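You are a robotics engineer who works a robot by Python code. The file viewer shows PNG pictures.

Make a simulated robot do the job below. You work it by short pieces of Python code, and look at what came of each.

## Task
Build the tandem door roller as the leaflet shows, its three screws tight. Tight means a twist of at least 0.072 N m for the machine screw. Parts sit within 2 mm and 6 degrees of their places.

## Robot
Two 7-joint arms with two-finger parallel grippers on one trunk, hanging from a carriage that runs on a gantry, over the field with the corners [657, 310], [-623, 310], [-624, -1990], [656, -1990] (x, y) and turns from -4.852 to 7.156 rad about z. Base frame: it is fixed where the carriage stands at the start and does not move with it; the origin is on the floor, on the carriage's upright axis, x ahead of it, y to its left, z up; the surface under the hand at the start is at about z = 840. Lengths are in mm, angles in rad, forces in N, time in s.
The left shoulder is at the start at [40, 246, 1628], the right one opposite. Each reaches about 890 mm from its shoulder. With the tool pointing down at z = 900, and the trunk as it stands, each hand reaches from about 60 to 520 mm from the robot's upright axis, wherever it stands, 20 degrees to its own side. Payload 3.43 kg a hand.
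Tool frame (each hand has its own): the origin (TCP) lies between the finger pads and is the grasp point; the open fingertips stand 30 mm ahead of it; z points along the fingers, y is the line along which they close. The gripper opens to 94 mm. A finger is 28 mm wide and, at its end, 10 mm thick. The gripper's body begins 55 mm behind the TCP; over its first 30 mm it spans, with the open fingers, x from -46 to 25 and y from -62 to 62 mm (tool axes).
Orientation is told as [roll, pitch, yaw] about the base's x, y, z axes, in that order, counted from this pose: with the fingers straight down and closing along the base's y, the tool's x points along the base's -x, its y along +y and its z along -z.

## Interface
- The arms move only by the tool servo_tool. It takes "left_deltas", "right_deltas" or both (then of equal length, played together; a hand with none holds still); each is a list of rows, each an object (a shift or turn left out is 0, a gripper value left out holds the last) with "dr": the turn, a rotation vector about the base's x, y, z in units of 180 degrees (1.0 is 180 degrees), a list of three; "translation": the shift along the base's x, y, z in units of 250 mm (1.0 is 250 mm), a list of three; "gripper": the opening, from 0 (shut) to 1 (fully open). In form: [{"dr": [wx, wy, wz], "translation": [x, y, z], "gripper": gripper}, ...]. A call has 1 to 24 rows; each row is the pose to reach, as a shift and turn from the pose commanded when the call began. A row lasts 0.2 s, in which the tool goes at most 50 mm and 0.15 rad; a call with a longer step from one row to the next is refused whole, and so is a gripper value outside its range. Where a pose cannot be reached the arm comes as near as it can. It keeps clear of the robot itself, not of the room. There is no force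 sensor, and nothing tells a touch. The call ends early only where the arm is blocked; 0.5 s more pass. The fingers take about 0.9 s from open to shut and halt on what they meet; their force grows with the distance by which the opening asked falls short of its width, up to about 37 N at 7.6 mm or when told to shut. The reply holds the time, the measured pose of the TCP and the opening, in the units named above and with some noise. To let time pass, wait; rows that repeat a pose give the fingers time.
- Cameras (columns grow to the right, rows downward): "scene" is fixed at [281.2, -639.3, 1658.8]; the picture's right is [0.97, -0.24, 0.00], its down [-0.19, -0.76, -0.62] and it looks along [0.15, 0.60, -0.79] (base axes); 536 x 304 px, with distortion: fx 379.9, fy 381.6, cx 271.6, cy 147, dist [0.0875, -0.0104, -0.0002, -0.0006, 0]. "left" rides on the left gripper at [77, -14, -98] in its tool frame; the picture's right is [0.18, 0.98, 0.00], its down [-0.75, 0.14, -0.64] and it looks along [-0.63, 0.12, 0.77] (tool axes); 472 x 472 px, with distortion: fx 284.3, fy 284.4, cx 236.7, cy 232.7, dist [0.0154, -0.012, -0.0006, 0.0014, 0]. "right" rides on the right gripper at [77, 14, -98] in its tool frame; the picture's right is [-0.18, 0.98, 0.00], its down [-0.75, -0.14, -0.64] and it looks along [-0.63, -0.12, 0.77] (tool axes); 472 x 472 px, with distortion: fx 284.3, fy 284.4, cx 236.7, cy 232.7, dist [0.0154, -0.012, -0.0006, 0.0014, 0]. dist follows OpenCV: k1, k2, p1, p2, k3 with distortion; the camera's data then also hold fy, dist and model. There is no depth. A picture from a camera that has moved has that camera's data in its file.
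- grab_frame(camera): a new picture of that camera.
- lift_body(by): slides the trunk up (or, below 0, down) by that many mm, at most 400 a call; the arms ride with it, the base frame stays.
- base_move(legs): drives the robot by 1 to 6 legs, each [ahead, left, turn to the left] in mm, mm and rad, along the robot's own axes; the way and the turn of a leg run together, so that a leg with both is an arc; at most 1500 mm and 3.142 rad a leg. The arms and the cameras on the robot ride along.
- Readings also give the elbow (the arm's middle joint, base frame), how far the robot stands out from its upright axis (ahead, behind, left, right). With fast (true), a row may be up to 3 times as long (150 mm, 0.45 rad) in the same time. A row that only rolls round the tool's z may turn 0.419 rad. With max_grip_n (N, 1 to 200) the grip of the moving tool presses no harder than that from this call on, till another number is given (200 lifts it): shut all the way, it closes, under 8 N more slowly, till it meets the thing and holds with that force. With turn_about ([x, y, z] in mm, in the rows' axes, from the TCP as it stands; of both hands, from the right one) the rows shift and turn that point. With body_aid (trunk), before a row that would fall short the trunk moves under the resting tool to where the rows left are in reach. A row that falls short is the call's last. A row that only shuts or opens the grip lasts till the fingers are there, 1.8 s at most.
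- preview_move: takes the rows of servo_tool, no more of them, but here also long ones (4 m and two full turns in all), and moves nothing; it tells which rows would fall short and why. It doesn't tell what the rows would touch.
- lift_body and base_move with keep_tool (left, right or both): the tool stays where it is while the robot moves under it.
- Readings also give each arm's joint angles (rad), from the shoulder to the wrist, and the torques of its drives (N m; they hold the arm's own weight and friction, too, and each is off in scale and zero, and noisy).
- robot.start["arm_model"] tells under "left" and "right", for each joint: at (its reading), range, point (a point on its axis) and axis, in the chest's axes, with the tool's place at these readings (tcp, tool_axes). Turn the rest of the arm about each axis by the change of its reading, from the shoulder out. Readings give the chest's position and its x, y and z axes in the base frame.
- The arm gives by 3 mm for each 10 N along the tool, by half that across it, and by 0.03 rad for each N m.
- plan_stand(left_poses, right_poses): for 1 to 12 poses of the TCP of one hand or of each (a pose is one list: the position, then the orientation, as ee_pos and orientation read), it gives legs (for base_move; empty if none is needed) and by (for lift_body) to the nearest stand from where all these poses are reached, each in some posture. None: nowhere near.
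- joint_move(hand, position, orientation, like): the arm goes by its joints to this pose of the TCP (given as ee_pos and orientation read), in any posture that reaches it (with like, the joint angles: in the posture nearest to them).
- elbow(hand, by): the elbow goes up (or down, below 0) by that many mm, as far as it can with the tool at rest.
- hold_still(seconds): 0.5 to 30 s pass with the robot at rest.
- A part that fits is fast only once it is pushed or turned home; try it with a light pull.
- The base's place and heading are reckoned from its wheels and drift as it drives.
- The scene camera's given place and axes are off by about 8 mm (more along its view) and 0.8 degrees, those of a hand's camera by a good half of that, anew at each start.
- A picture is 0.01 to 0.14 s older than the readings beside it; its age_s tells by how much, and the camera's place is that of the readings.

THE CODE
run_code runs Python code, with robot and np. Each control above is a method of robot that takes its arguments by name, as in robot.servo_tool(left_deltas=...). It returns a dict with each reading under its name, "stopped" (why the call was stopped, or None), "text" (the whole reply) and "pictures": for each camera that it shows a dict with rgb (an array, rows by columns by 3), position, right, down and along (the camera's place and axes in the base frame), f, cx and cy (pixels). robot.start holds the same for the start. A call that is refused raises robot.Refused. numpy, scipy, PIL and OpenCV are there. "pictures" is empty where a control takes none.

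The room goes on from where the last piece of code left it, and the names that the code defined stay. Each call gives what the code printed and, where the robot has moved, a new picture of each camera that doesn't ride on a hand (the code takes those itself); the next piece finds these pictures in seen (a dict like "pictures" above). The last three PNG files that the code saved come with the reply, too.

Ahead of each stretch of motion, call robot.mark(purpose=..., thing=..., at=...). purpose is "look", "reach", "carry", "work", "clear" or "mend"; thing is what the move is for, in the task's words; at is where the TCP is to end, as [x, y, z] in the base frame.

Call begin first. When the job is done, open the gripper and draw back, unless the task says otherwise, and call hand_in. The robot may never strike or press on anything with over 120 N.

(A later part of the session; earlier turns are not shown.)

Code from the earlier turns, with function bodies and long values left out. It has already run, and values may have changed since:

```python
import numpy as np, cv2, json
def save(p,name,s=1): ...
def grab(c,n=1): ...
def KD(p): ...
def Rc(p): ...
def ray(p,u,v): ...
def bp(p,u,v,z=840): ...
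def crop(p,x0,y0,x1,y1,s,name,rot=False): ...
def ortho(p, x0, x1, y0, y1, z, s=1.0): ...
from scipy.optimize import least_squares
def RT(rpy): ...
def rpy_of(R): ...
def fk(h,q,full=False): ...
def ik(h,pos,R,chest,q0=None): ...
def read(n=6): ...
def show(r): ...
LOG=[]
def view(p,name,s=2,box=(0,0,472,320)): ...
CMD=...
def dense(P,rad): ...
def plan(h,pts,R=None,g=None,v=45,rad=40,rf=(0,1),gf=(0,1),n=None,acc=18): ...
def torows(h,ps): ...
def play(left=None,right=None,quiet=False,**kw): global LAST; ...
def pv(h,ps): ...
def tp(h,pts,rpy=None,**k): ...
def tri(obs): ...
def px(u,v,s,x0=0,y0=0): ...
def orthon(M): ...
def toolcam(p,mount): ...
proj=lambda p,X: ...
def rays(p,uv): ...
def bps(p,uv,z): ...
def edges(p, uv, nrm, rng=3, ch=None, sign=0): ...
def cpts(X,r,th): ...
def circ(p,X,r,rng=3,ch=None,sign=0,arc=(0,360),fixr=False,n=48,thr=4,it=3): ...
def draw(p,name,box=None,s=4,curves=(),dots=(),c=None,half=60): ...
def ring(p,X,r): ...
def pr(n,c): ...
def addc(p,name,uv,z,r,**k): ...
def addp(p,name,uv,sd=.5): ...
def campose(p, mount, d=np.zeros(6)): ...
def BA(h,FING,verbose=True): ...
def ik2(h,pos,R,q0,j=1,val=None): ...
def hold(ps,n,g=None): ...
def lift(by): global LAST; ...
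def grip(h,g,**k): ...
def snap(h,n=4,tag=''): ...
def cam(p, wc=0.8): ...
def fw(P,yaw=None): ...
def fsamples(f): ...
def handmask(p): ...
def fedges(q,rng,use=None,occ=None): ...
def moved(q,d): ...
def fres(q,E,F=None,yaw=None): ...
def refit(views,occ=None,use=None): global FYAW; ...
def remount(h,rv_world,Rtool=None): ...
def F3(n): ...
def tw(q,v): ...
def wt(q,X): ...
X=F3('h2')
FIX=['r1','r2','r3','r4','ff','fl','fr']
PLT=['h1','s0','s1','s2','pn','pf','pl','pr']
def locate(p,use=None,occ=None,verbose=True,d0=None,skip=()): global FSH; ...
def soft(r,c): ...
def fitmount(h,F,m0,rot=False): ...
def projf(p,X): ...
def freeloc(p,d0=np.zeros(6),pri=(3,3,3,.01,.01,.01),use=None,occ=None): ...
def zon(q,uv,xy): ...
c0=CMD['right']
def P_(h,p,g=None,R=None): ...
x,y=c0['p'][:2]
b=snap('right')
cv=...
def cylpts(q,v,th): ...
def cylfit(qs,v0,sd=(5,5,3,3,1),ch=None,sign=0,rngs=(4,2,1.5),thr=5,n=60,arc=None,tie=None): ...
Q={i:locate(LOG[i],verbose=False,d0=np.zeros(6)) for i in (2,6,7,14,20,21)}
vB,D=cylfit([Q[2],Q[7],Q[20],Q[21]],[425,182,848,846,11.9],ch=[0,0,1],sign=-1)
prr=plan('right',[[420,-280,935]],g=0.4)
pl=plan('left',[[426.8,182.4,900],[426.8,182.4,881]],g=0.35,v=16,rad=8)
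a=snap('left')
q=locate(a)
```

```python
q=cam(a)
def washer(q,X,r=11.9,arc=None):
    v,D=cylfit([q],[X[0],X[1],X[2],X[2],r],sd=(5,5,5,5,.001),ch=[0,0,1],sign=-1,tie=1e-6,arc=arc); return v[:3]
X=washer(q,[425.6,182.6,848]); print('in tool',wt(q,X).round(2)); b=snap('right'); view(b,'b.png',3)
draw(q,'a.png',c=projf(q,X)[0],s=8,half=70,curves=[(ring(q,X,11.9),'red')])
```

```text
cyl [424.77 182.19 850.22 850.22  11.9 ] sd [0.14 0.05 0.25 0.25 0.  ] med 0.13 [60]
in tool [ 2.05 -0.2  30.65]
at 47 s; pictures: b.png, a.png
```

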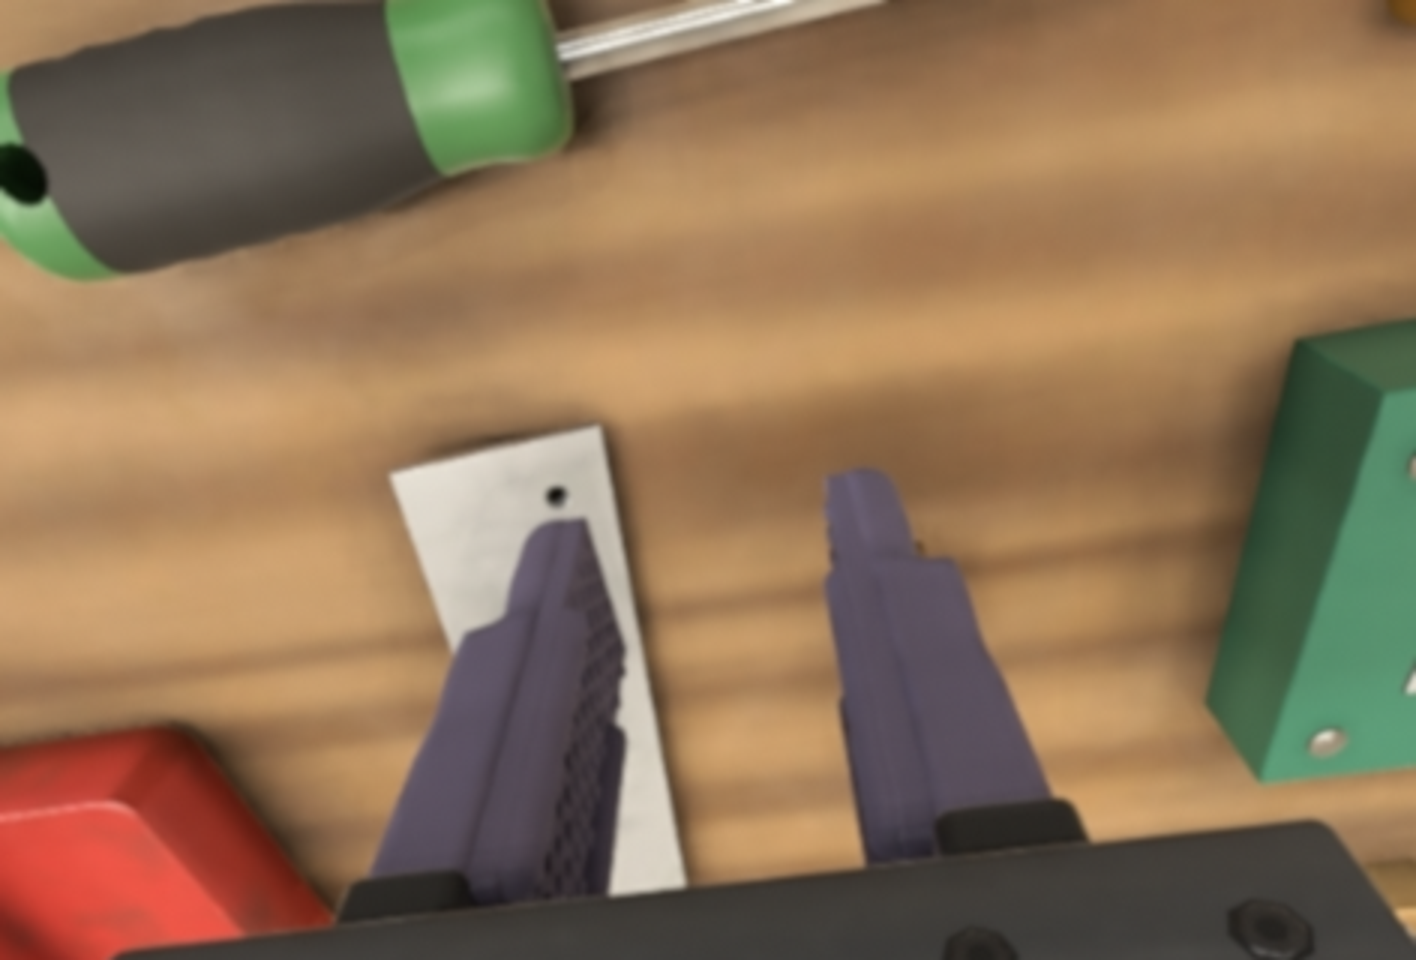

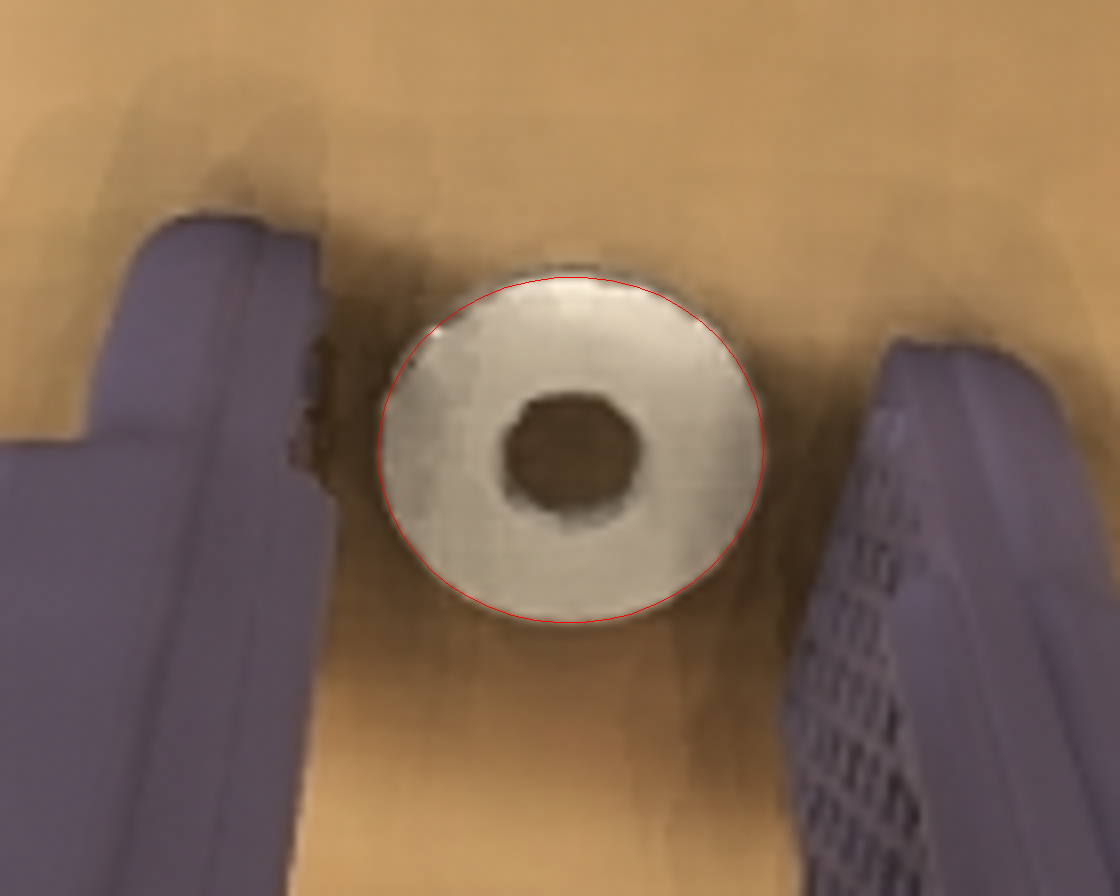

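```python
play(plan('left',[CMD['left']['p']+[0,-.1,-5]],v=2.5))
a=snap('left'); q=cam(a); X1=washer(q,tw(q,[2,0,27.5])); print('in tool',wt(q,X1).round(2))
grip('left',0,max_grip_n=15)
a2=snap('left'); q2=cam(a2); X2=washer(q2,X1); print('in tool',wt(q2,X2).round(2))
draw(q,'a.png',c=projf(q,X1)[0],s=8,half=60,curves=[(ring(q,X1,11.9),'red')]); draw(q2,'b.png',c=projf(q,X1)[0],s=8,half=60,curves=[(ring(q2,X2,11.9),'red')])
```

```text
t48.0 left cmd [426.8 182.3 876. ] err [-0.3 -0.1  2. ] rot [0.001 0.005 0.004] w 32.5 q [-0.565, 0.005, -0.063, 2.056, 0.363, -1.491, -0.297] chest 1431.1
cyl [425.22 182.19 847.16 847.16  11.9 ] sd [0.13 0.04 0.23 0.23 0.  ] med 0.12 [60]
in tool [ 1.45 -0.23 29.34]
t49.4 left cmd [426.8 182.3 876. ] err [-0.6 -0.4  1.8] rot [-0.     0.001  0.004] w 22.2 q [-0.567, 0.003, -0.061, 2.058, 0.361, -1.485, -0.298] chest 1430.9
cyl [423.88 182.25 848.19 848.19  11.9 ] sd [0.17 0.09 0.33 0.33 0.  ] med 0.11 [38]
in tool [ 2.96 -0.08 28.18]
at 49 s; pictures: scene, a.png, b.png
```

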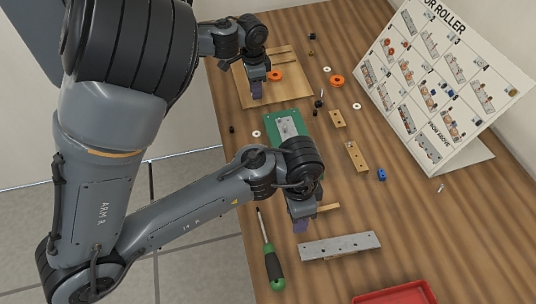

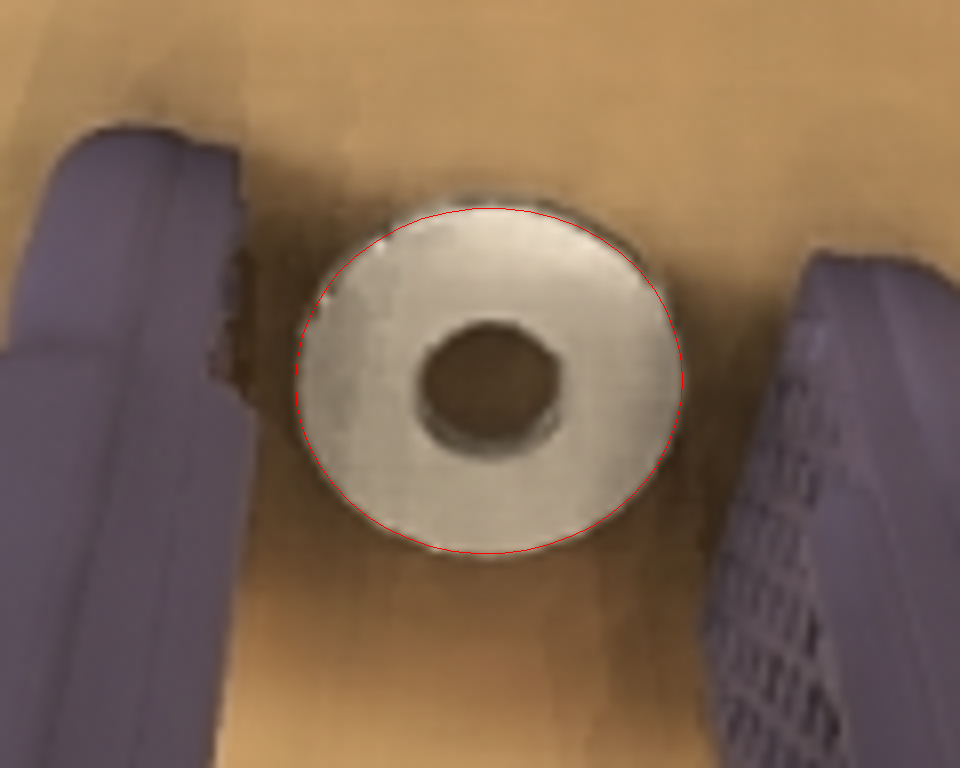

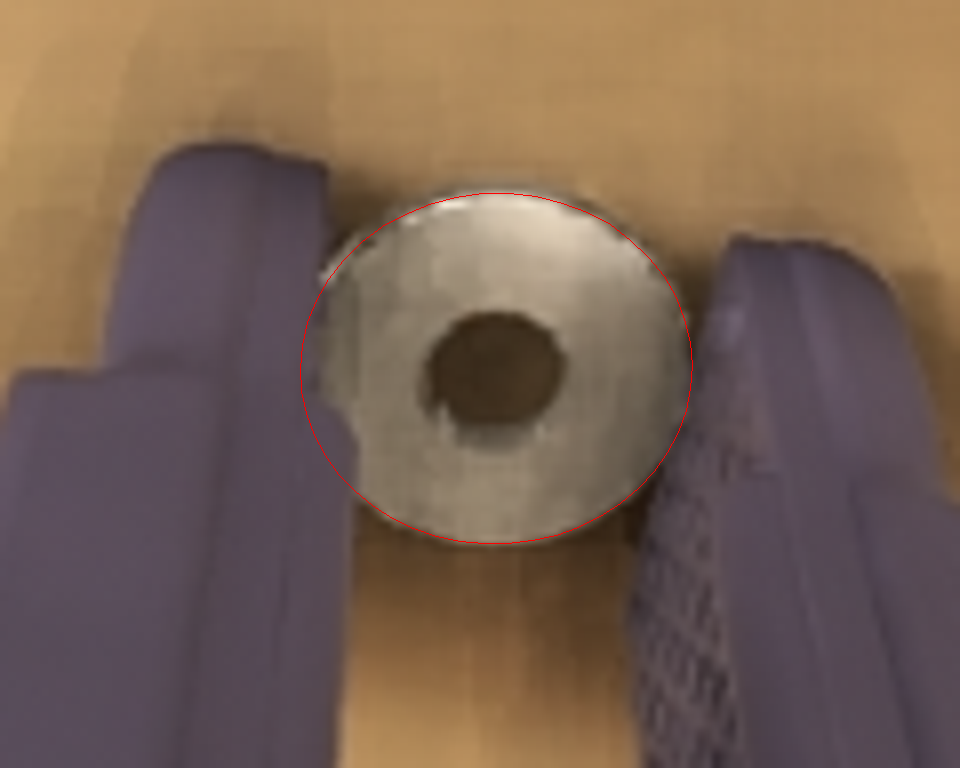

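```python
H2=F3('h2'); H1=F3('h1'); print(H1,H2)
def go(h,pts,purpose,thing,**k):
    ps=plan(h,pts,**k); t=pv(h,ps)
    if t!='every row is in reach': print(t); raise RuntimeError('not in reach')
    robot.mark(purpose=purpose,thing=thing,at=[float(v) for v in pts[-1]]); return play(**{h:ps})
c0=CMD['left']['p']; tg=[H2[0]+3+.3,H2[1]+.3,930]
go('left',[[c0[0],c0[1],930],[tg[0],tg[1]+10,948],[tg[0],tg[1],942],tg],'carry','washer',rad=30)
a=snap('left'); q=locate(a); qf=locate(a,use=FIX); qp=locate(a,use=PLT)
X=washer(q,tw(q,[3,0,28.2])); print('in tool',wt(q,X).round(2),'off',(X-H2).round(2))
draw(q,'a.png',c=projf(q,X)[0],s=10,half=60,curves=[(ring(q,X,11.9),'red'),(ring(q,X,4.3),'red'),(ring(q,H2+[0,0,23],2.7),'yellow')]); view(a,'b.png',3)
```

```text
[467.64961111 -76.7691393  872.        ] [467.61631984  -4.65997797 872.        ]
t51.5 left cmd [470.9  -4.4 930. ] err [ 1.3  1.  -1.4] rot [-0.     0.001  0.004] w 22.1 q [-0.157, 0.218, -0.749, 1.981, 0.33, -1.726, 0.454] chest 1430.9
loc T [472.14  -3.97 928.13] T-cmd [ 1.22  0.39 -1.87] rpy [ 0.     -0.0007  0.003 ] med 0.07 n 190 sd [0.06 0.08 0.07] nest [-0.05  0.19] s0 s1 r1 r2 pn pf pl pr ff fl 
loc T [472.31  -4.28 928.11] T-cmd [ 1.4   0.08 -1.89] rpy [0.0011 0.0004 0.0038] med 0.06 n 81 sd [0.21 0.24 0.24] nest [-0.  0.] r1 r2 ff fl 
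loc T [472.15  -3.98 928.26] T-cmd [ 1.24  0.38 -1.74] rpy [0.0006 0.0007 0.0033] med 0.09 n 108 sd [0.08 0.09 0.09] nest [0. 0.] s0 s1 pn pf pl pr 
cyl [465.69  -4.95 906.76 906.76  11.9 ] sd [0.22 0.09 0.46 0.47 0.  ] med 0.17 [26]
in tool [ 6.46 -0.96 21.36] off [-1.92 -0.29 34.76]
at 51 s; pictures: scene, a.png, b.png
```

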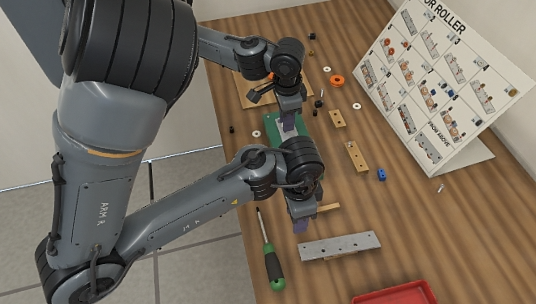

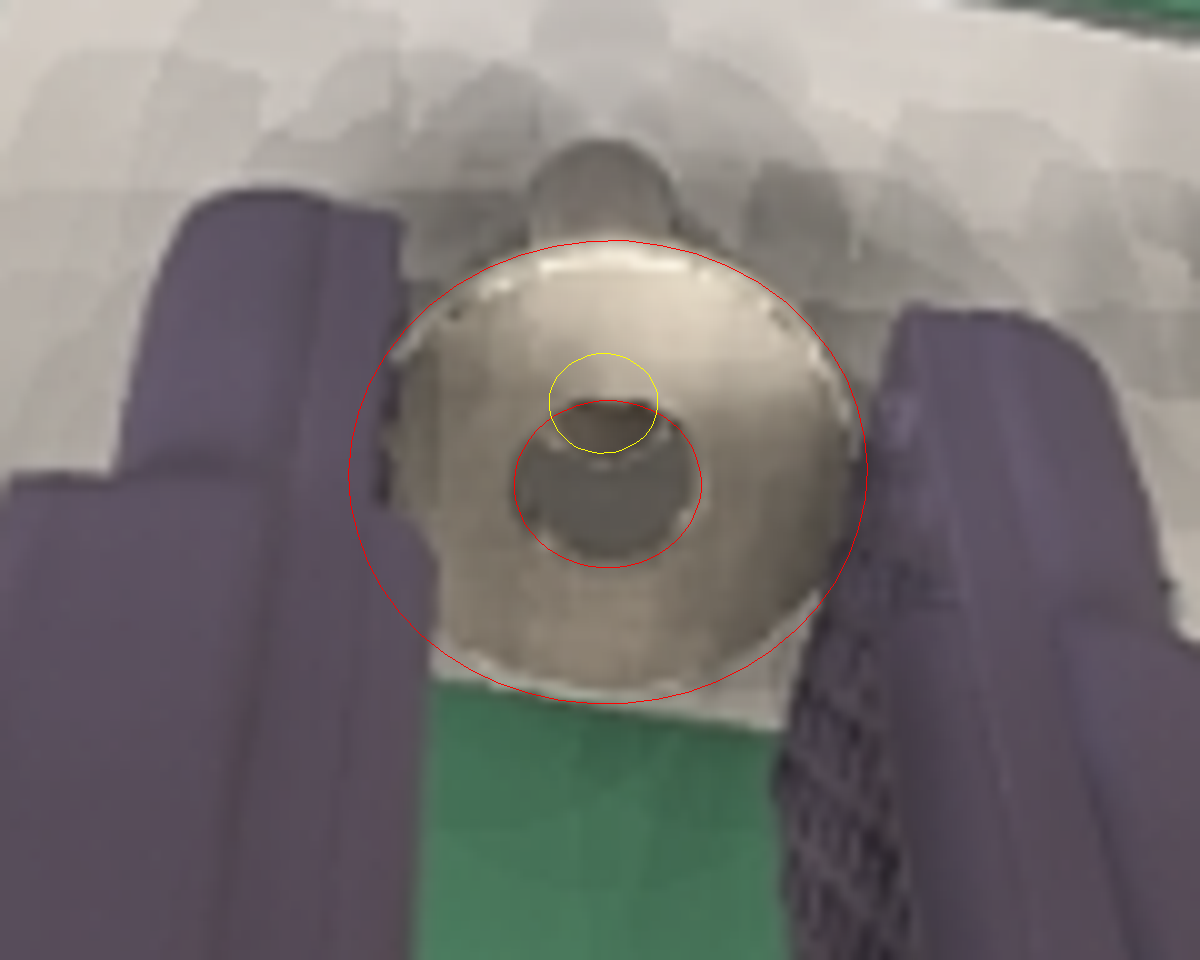

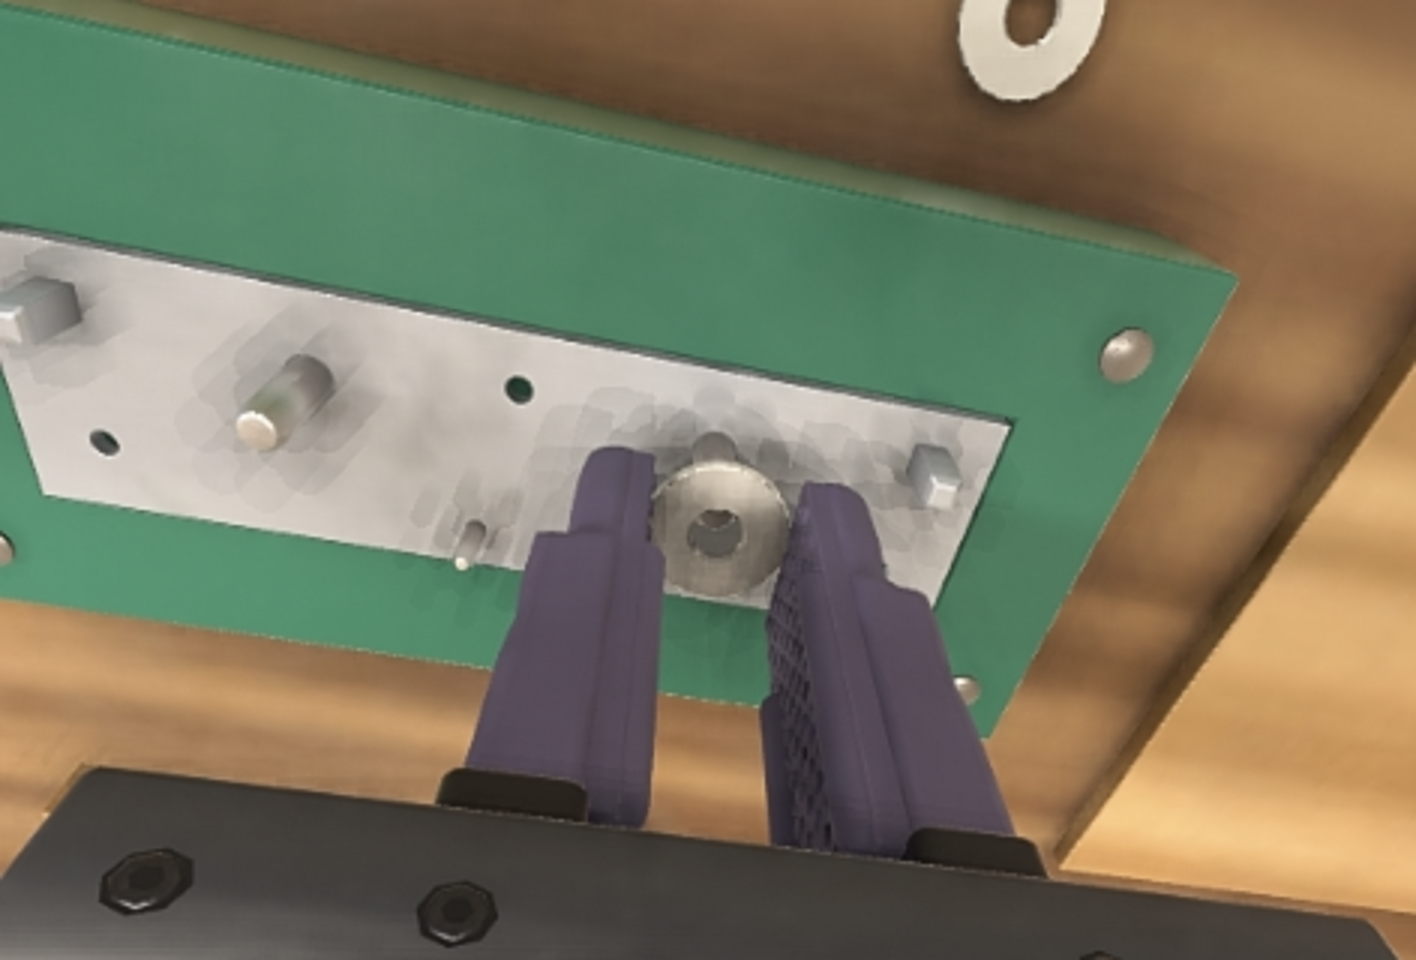

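```python
SERV=[]
def err(q,tp_,target):
    X=tw(q,tp_); return np.array(target[:2])-X[:2],X
def align(h,tp_,target,q,dz=(0,0,0),tol=.35,lk={},maxit=3):
    for i in range(maxit):
        e,X=err(q,tp_,target); print('  part at',X.round(2),'to go',e.round(2))
        if np.linalg.norm(e)<tol: break
        play(**{h:plan(h,[CMD[h]['p']+[e[0],e[1],dz[i]]],v=6)},quiet=True)
        q=locate(snap(h),**lk); SERV.append((h,CMD[h]['p'].copy(),q['T'].copy()))
    else:
        e,X=err(q,tp_,target); print('  part at',X.round(2),'to go',e.round(2))
    return q
WT=[2.7,-.05,28.7]
q=align('left',WT,H2,q,dz=(-1,0,0))
draw(q,'a.png',c=projf(q,X)[0],s=10,half=60,curves=[(ring(q,tw(q,WT),11.9),'red'),(ring(q,tw(q,WT),4.3),'red'),(ring(q,H2+[0,0,23],2.7),'yellow')])
```

```text
part at [469.46  -4.02 899.42] to go [-1.84 -0.64]
loc T [470.72  -4.68 927.  ] T-cmd [ 1.65  0.32 -2.  ] rpy [ 0.0001 -0.0019  0.0027] med 0.07 n 189 sd [0.06 0.08 0.07] nest [-0.03  0.16] s0 s1 r1 r2 pn pf pl pr ff fl 
  part at [468.08  -4.73 898.29] to go [-0.46  0.07]
loc T [469.78  -4.35 928.06] T-cmd [ 1.16  0.58 -0.94] rpy [ 0.0004 -0.0015  0.0026] med 0.08 n 189 sd [0.06 0.08 0.07] nest [-0.02  0.2 ] s0 s1 r1 r2 r4 pn pf pl pr ff fl 
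  part at [467.12  -4.39 899.35] to go [ 0.5  -0.27]
loc T [470.31  -4.53 927.72] T-cmd [ 1.2   0.66 -1.28] rpy [-0.0002 -0.0013  0.0025] med 0.08 n 191 sd [0.06 0.08 0.07] nest [-0.03  0.17] s0 s1 r1 r2 r4 pn pf pl pr ff fl 
  part at [467.65  -4.6  899.02] to go [-0.03 -0.06]
at 53 s; pictures: scene, a.png
```

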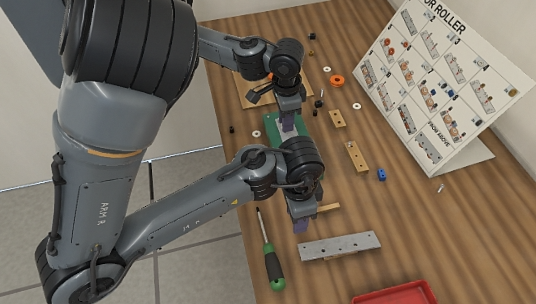

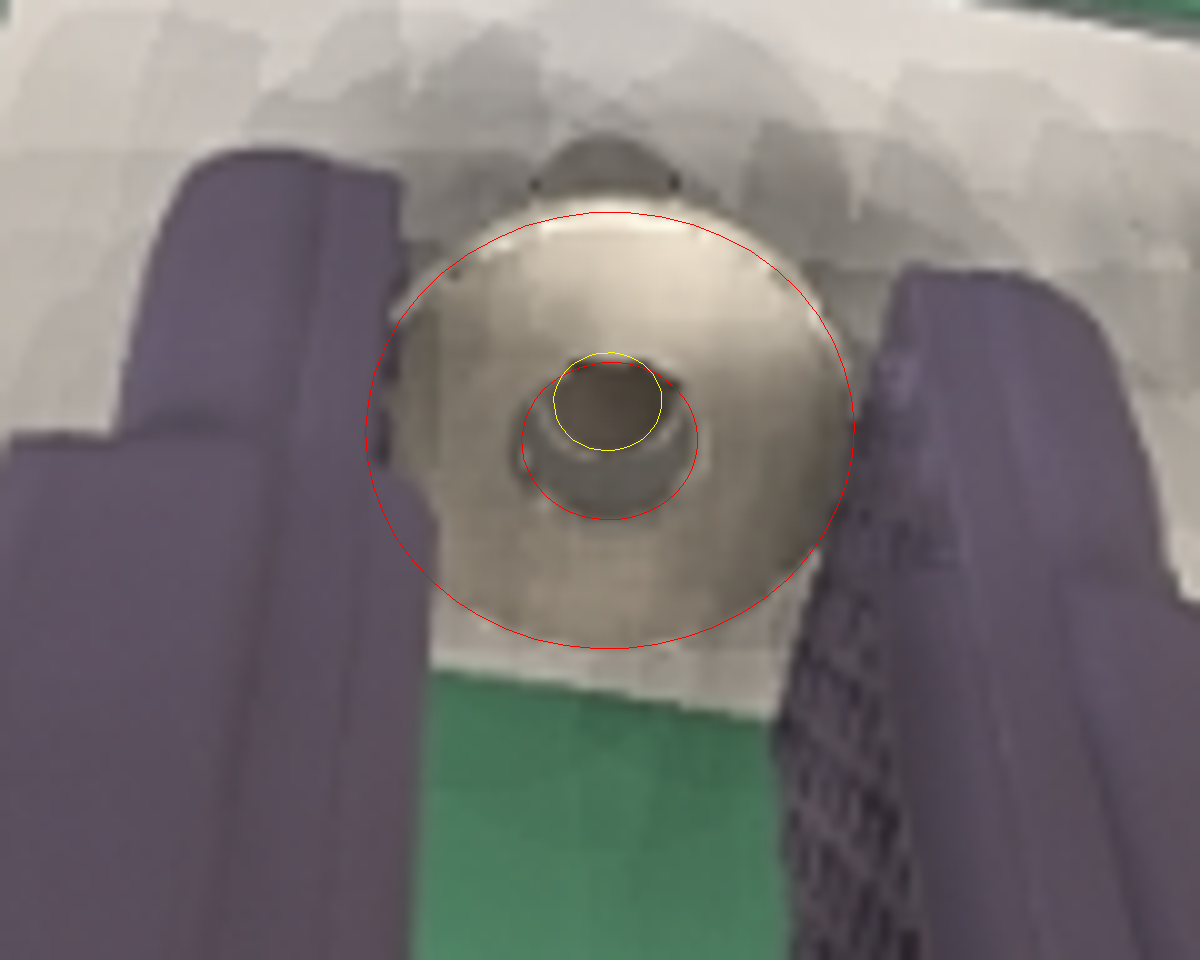

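```python
robot.mark(purpose='carry',thing='washer',at=[470.3,-4.6,903.5])
play(plan('left',[CMD['left']['p']+[0,0,-8]],v=2.5))
a=snap('left'); q=locate(a); print(tw(q,WT))
draw(q,'a.png',c=projf(q,tw(q,WT))[0],s=10,half=60,curves=[(ring(q,tw(q,WT),11.9),'red'),(ring(q,H2+[0,0,23],2.7),'yellow')])
```

```text
t54.2 left cmd [469.1  -5.2 921. ] err [ 1.   1.1 -0.1] rot [-0.     0.001  0.004] w 22.1 q [-0.164, 0.216, -0.75, 1.963, 0.33, -1.705, 0.454] chest 1430.9
loc T [470.27  -4.93 920.59] T-cmd [ 1.16  0.27 -0.41] rpy [ 0.0004 -0.0012  0.0029] med 0.07 n 182 sd [0.05 0.07 0.07] nest [-0.05  0.15] s0 s1 r1 r2 pn pf pl ff fl 
[467.60966408  -4.97265047 891.88230749]
at 54 s; pictures: scene, a.png
```

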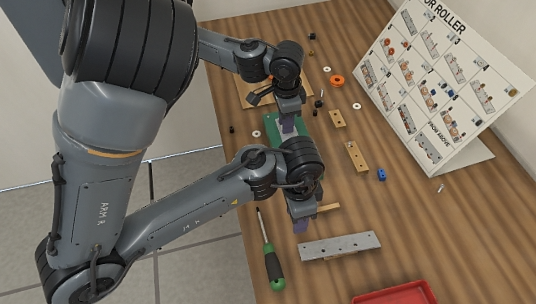

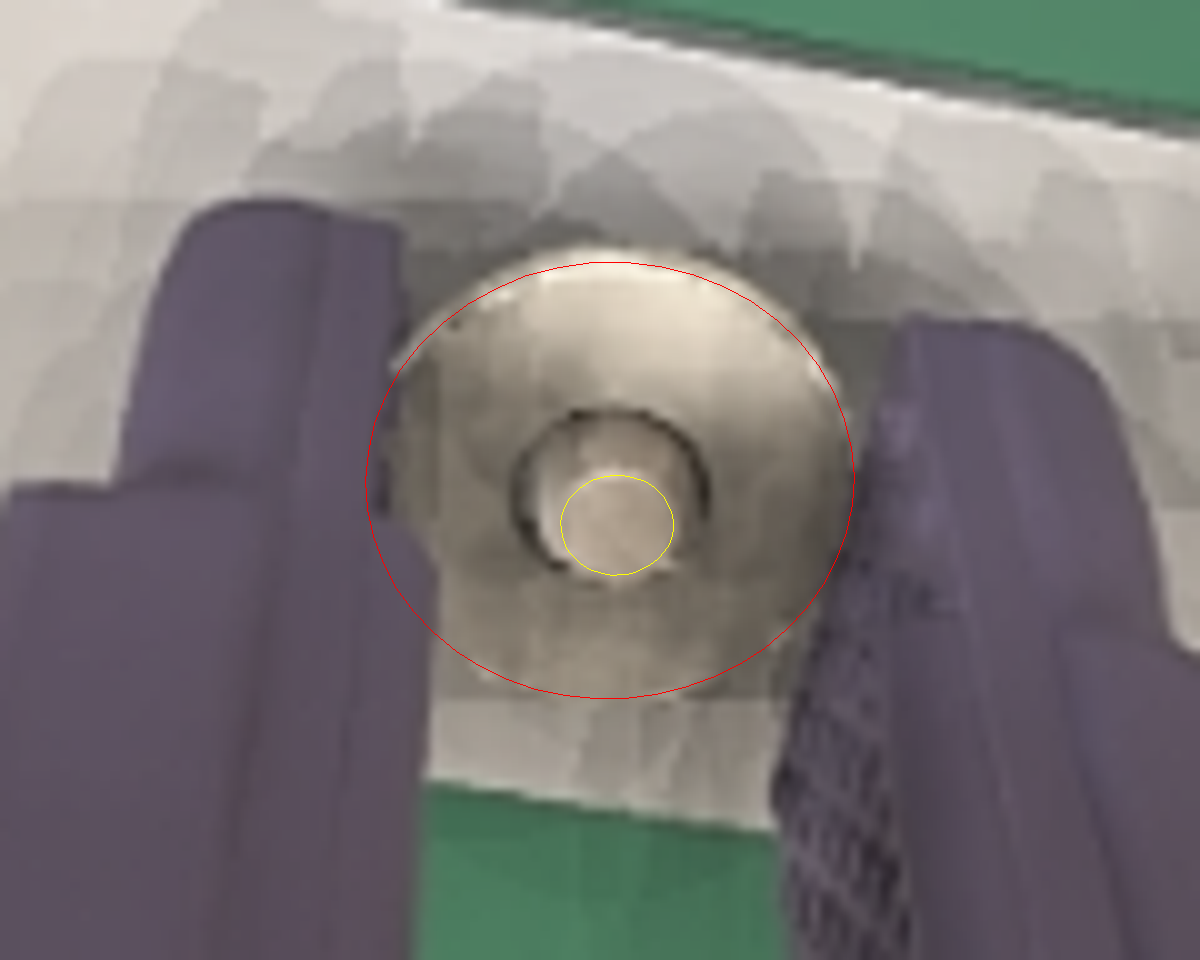

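```python
def release(h,g,n=2):
    c=CMD[h]; return [dict(p=c['p'].copy(),R=c['R'],g=g)]*n
ps=plan('left',[CMD['left']['p']+[0,.2,-16.5]],v=6)
play(ps); robot.mark(purpose='clear',thing='washer',at=[469,-5,935]); grip('left',0.33,quiet=True)
c0=CMD['left']['p']
go('left',[[c0[0],c0[1],938],[398,35.4,938],[398,35.4,876]],'reach','washer',rad=25,g=.35)
a=snap('left'); q=locate(a); X=washer(q,[396.3,35.4,840.6]); print('in tool',wt(q,X).round(2))
draw(q,'a.png',s=4,curves=[(ring(q,X,11.9),'red'),(ring(q,H2+[0,0,2],11.9),'yellow')])
```

```text
t55.5 left cmd [469.1  -5.  904.5] err [ 0.1 -0.5 -0.5] rot [0.002 0.001 0.004] w 22.1 q [-0.175, 0.204, -0.744, 1.916, 0.33, -1.656, 0.445] chest 1430.9
t57.9 left cmd [398.   35.4 876. ] err [ 0.5 -1.2  0.1] rot [ 0.    -0.001  0.002] w 32.4 q [-0.377, 0.332, -0.728, 2.009, 0.353, -1.508, 0.442] chest 1430.9
Traceback (most recent call last):
  File "code53", line 8, in <module>
    a=snap('left'); q=locate(a); X=washer(q,[396.3,35.4,840.6]); print('in tool',wt(q,X).round(2))
                      ~~~~~~^^^
  File "code37", line 20, in locate
    so=least_squares(lambda d:np.r_[soft(res(d,E)/.25,max(1,rng-1)),d/PR],d,x_scale=PR); d=so.x
  File "code37", line 20, in <lambda>
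    so=least_squares(lambda d:np.r_[soft(res(d,E)/.25,max(1,rng-1)),d/PR],d,x_scale=PR); d=so.x
                                         ~~~^^^^^
  File "code37", line 16, in res
    return np.concatenate(o)
           ~~~~~~~~~~~~~~^^^
ValueError: need at least one array to concatenate
at 58 s; pictures: scene
```

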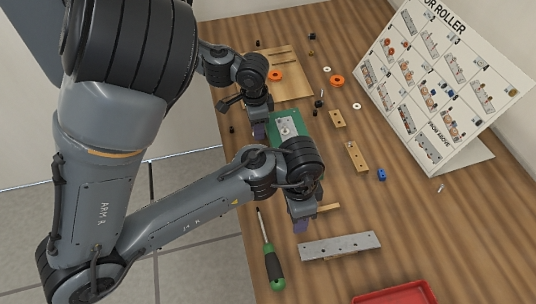

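```python
_locate=locate
def locate(p,**k):
    try: return _locate(p,**k)
    except ValueError:
        print('nest not in view'); return cam(p)
q=cam(a); X=washer(q,[396.3,35.4,840.6]); print('in tool',wt(q,X).round(2))
draw(q,'a.png',s=4,curves=[(ring(q,X,11.9),'red')])
```

```text
cyl [394.21  36.03 842.5  842.49  11.9 ] sd [0.13 0.05 0.25 0.25 0.  ] med 0.13 [60]
in tool [ 4.09  0.96 33.48]
at 58 s; pictures: a.png
```

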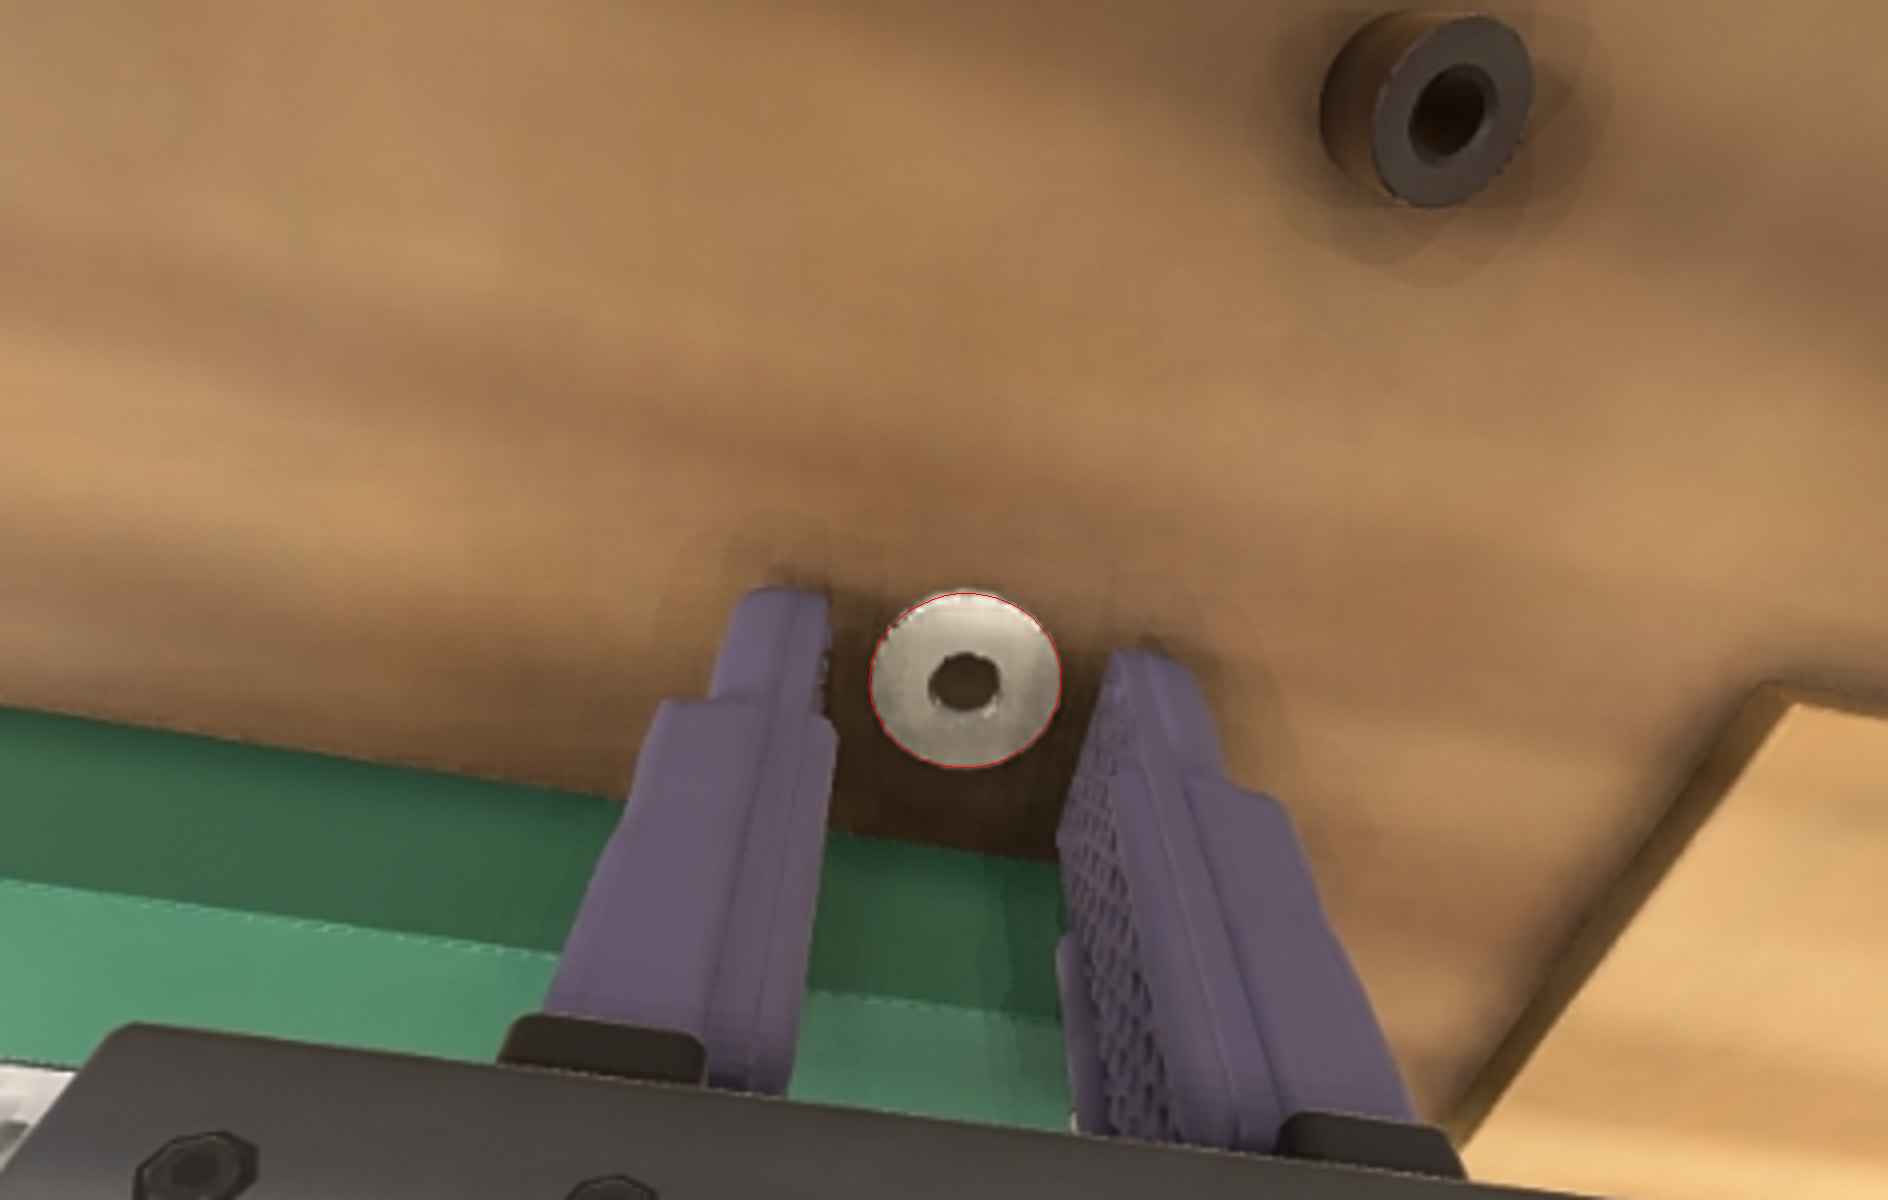

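```python
PSC=a
def pick_washer(h,q,X):
    t=wt(q,X); d=q['RT']@np.array([t[0]-2,t[1],0]); d[2]=-(t[2]-29+1.8)
    play(**{h:plan(h,[CMD[h]['p']+[d[0],d[1],d[2]/2],CMD[h]['p']+d],v=3,rad=1)})
    grip(h,0,max_grip_n=15)
    a=snap(h); q=cam(a)
    v,D=cylfit([q],[*tw(q,[2,0,28.7]),tw(q,[2,0,28.7])[2],11.9],sd=(5,5,.001,.001,.2),ch=[0,0,1],sign=-1,arc=[(-70,70),(100,140),(220,260)])
    w=wt(q,v[:3]); print('in tool',w.round(2)); draw(q,'a.png',c=projf(q,v[:3])[0],s=8,half=50,curves=[(ring(q,v[:3],11.9),'red'),(ring(q,v[:3],4.75),'red')]); return w
WT=pick_washer('left',q,X)
c0=CMD['left']['p']; tg=[H1[0]+WT[0]-.3,H1[1],929.5]
go('left',[[c0[0],c0[1],925],[420,-20,945],[tg[0],tg[1],942],tg],'carry','washer',rad=25)
a=snap('left'); q=locate(a); print(err(q,WT,H1))
draw(q,'b.png',s=4,curves=[(ring(q,tw(q,WT),11.9),'red'),(ring(q,H2+[0,0,2],11.9),'yellow'),(ring(q,H1+[0,0,23],2.7),'yellow')])
```

```text
t58.9 left cmd [395.9  36.4 869.7] err [ 0.5 -1.   0.4] rot [ 0.    -0.001  0.002] w 32.4 q [-0.389, 0.326, -0.717, 1.997, 0.349, -1.489, 0.433] chest 1430.9
t59.8 left cmd [395.9  36.4 869.7] err [ 0.8 -1.   0.4] rot [-0.     0.001  0.002] w 23.0 q [-0.391, 0.323, -0.714, 1.997, 0.349, -1.491, 0.431] chest 1430.9
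cyl [394.95  36.22 841.12 841.11  11.99] sd [0.05 0.07 0.   0.   0.05] med 0.1 [23]
in tool [ 1.2 -0.1 28.7]
t61.6 left cmd [468.5 -76.8 929.5] err [ 1.2 -1.   0.5] rot [-0.     0.001  0.002] w 22.8 q [-0.033, 0.131, -0.92, 1.857, 0.311, -1.742, 0.625] chest 1430.9
loc T [469.54 -77.19 928.97] T-cmd [ 0.99 -0.42 -0.53] rpy [ 0.0006 -0.0002  0.0008] med 0.08 n 258 sd [0.06 0.06 0.07] nest [0.   0.25] s0 s1 s2 r2 r3 r4 pn pf pl pr ff fl fr 
(array([-0.70030514,  0.49871496]), array([468.34991625, -77.26785426, 900.26755823]))
at 62 s; pictures: scene, a.png, b.png
```

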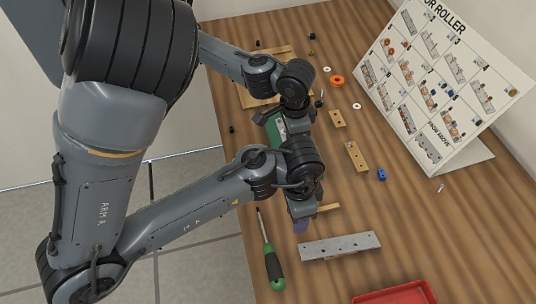

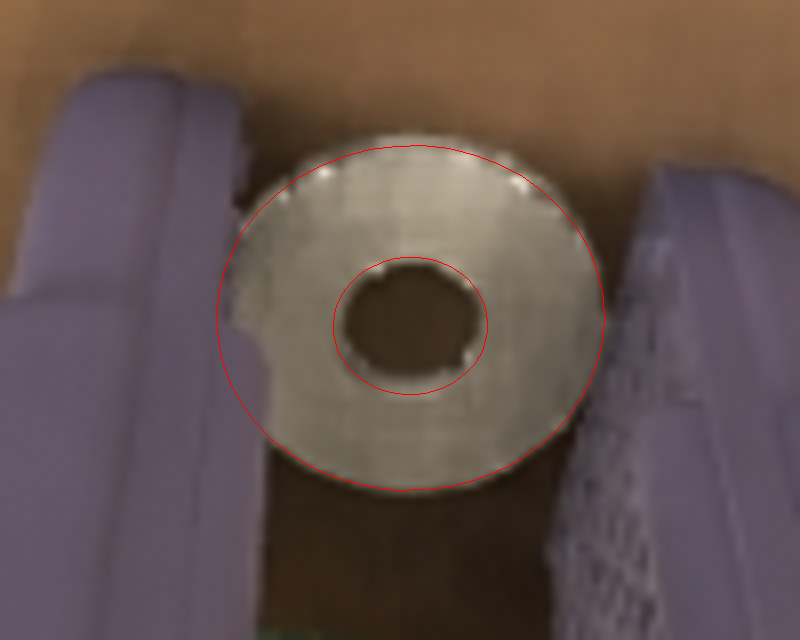

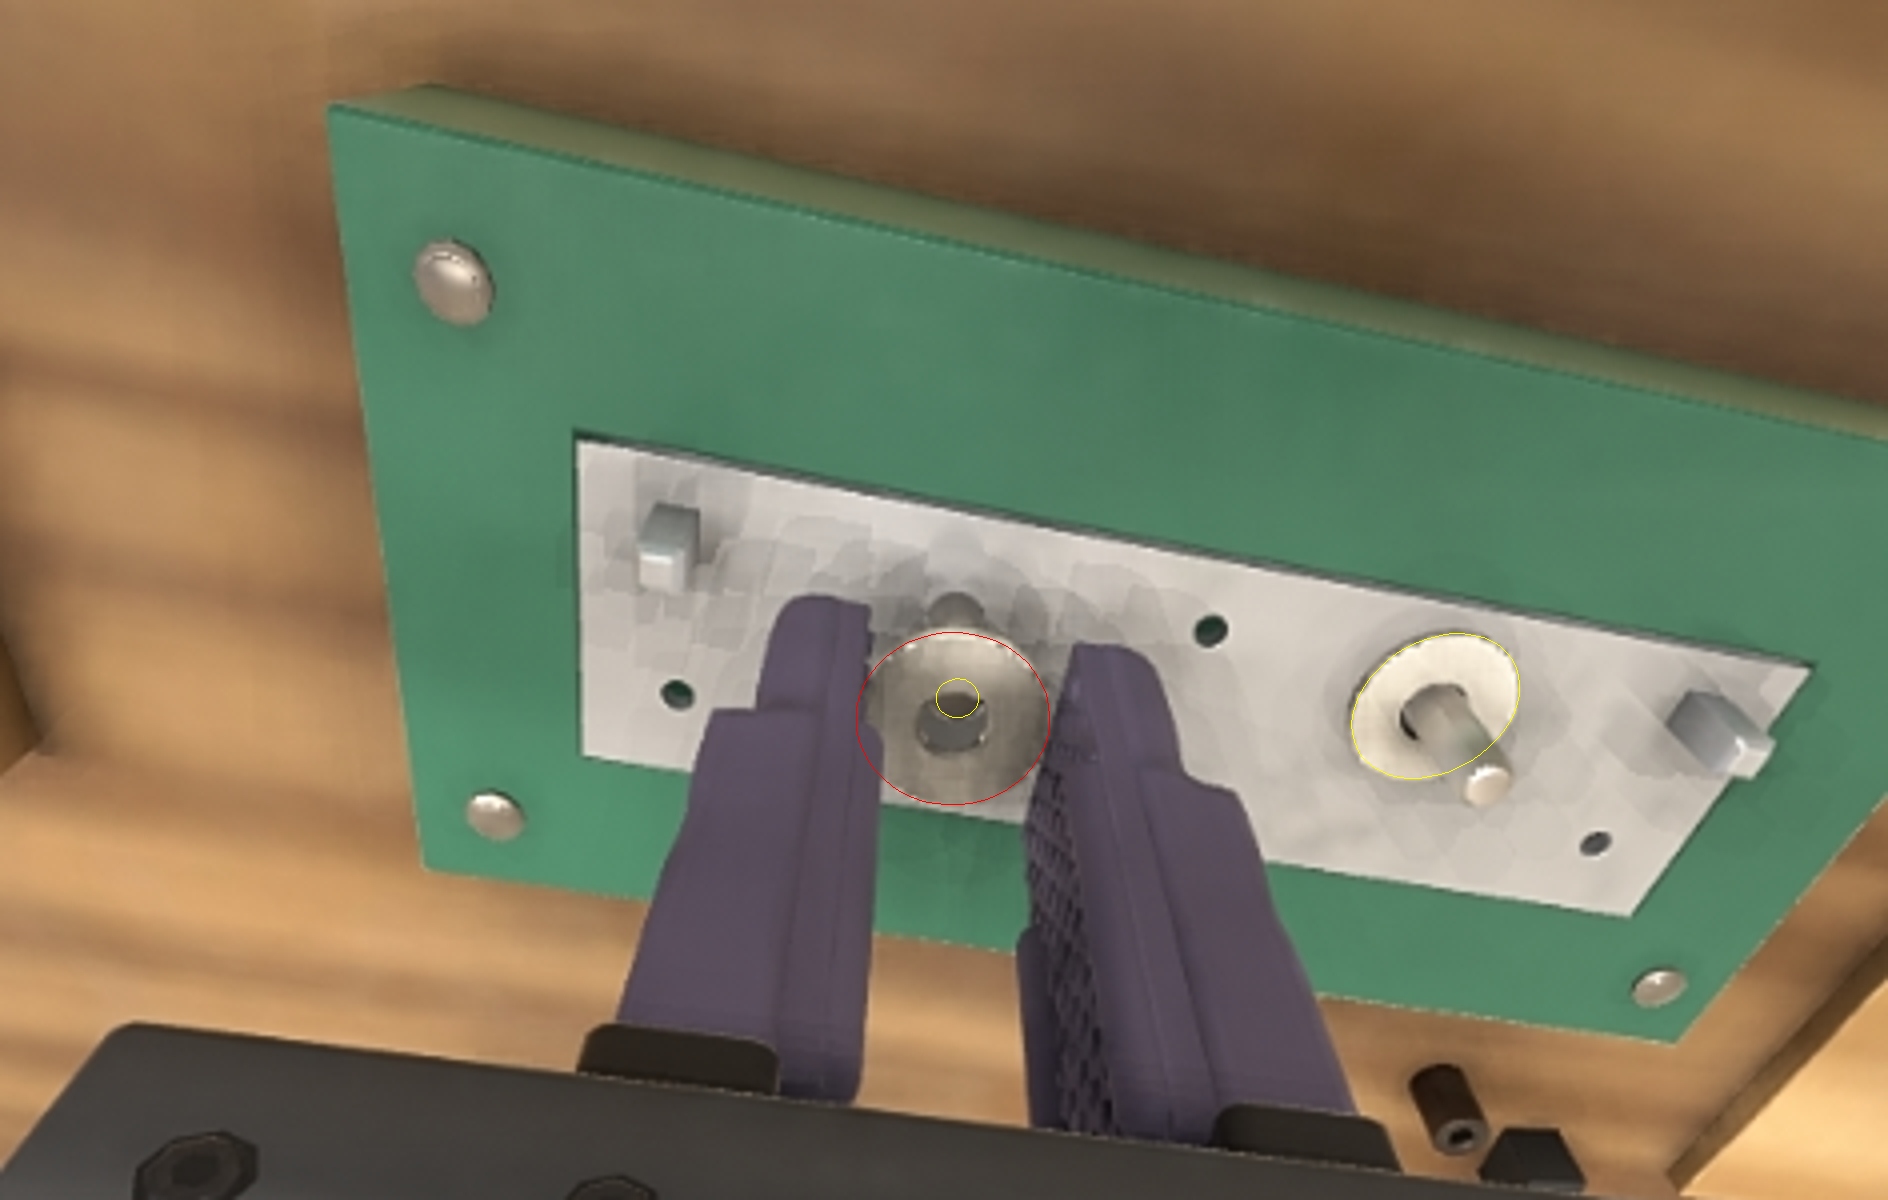

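```python
def thread(h,q,tp_,target,dz1,dz2,v=3,**lk):
    e,X=err(q,tp_,target); c0=CMD[h]['p']
    play(**{h:plan(h,[c0+[e[0],e[1],-dz1],c0+[e[0],e[1],-dz2]],v=v,rad=.5)})
    q=locate(snap(h),**lk); print('  part at',tw(q,tp_).round(2),'to go',err(q,tp_,target)[0].round(2)); return q
PW2=a
q=thread('left',q,WT,H1,1.5,9)
draw(q,'a.png',c=projf(q,tw(q,WT))[0],s=8,half=50,curves=[(ring(q,tw(q,WT),11.9),'red'),(ring(q,H1+[0,0,23],2.7),'yellow')])
```

```text
t62.8 left cmd [467.8 -76.3 920.5] err [ 0.3  1.6 -1.5] rot [-0.     0.001  0.002] w 22.8 q [-0.044, 0.129, -0.915, 1.836, 0.311, -1.714, 0.618] chest 1430.9
loc T [468.66 -76.46 919.15] T-cmd [ 0.81 -0.19 -1.35] rpy [-0.0001 -0.0005  0.001 ] med 0.06 n 256 sd [0.04 0.05 0.07] nest [-0.02  0.2 ] s0 s1 s2 r2 r3 r4 pn pf pl pr ff fl fr 
  part at [467.47 -76.56 890.45] to go [ 0.18 -0.21]
at 63 s; pictures: scene, a.png
```

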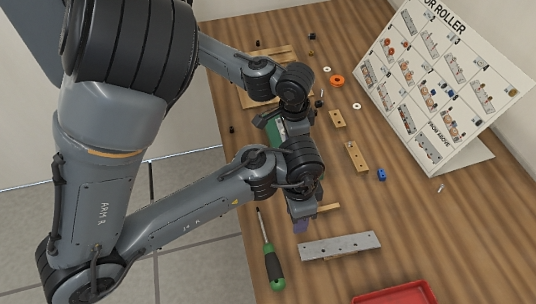

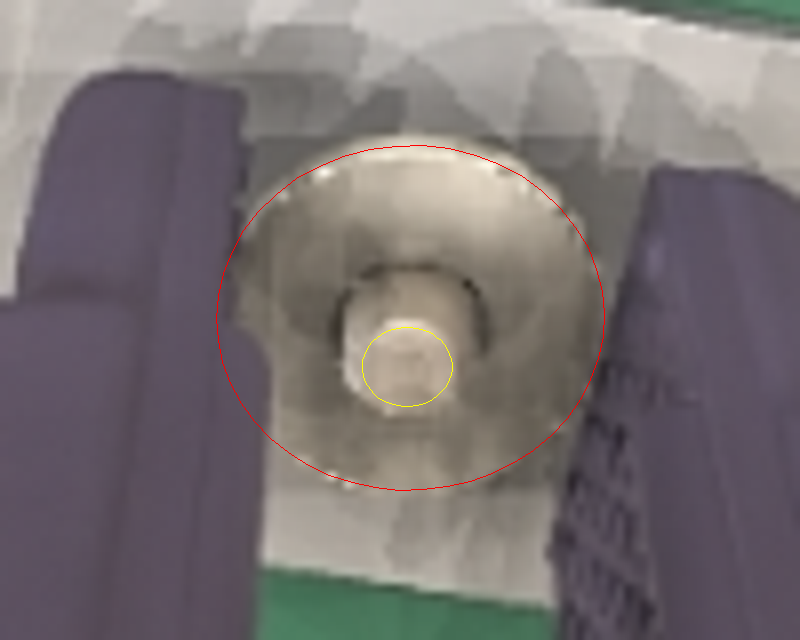

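```python
play(plan('left',[CMD['left']['p']+[0.1,-.1,-15.7]],v=6))
robot.mark(purpose='clear',thing='washer',at=[468,-76,938]); grip('left',0.33,quiet=True)
c0=CMD['left']['p']
pl=plan('left',[[c0[0],c0[1],942],[560,130,942],[651,325,925],[651,325,900]],rad=30,g=.32)
prr=plan('right',[[380,-180,935],[366,-146,925],[366,-146,900]],rad=25,g=.32)
prr=[dict(CMD['right'])]*(len(pl)-len(prr))+prr
print(len(pl),robot.preview_move(left_deltas=torows('left',pl),right_deltas=torows('right',prr))['text'])
robot.mark(purpose='reach',thing='brass bush',at=[366,-146,900])
play(pl,prr,max_grip_n=200)
a=snap('left'); b=snap('right'); view(a,'a.png',3); view(b,'b.png',3)
```

```text
t63.9 left cmd [467.9 -76.4 904.8] err [ 0.8  0.4 -0.1] rot [-0.     0.001  0.002] w 22.8 q [-0.056, 0.12, -0.904, 1.794, 0.309, -1.67, 0.607] chest 1430.9
14 every row is in reach
t68.3 left cmd [651. 325. 900.] err [-1.6  0.6 -1.3] rot [-0.     0.001  0.002] w 31.0 q [0.148, 0.054, 0.337, 1.471, 0.012, -1.628, -0.347] chest 1430.3
t68.3 right cmd [ 366. -146.  900.] err [-2.3  2.7 -1.4] rot [0.001 0.    0.001] w 30.4 q [-0.302, 0.428, -0.927, 2.091, 0.251, -1.571, 0.737] chest 1430.3
at 68 s; pictures: scene, a.png, b.png
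```

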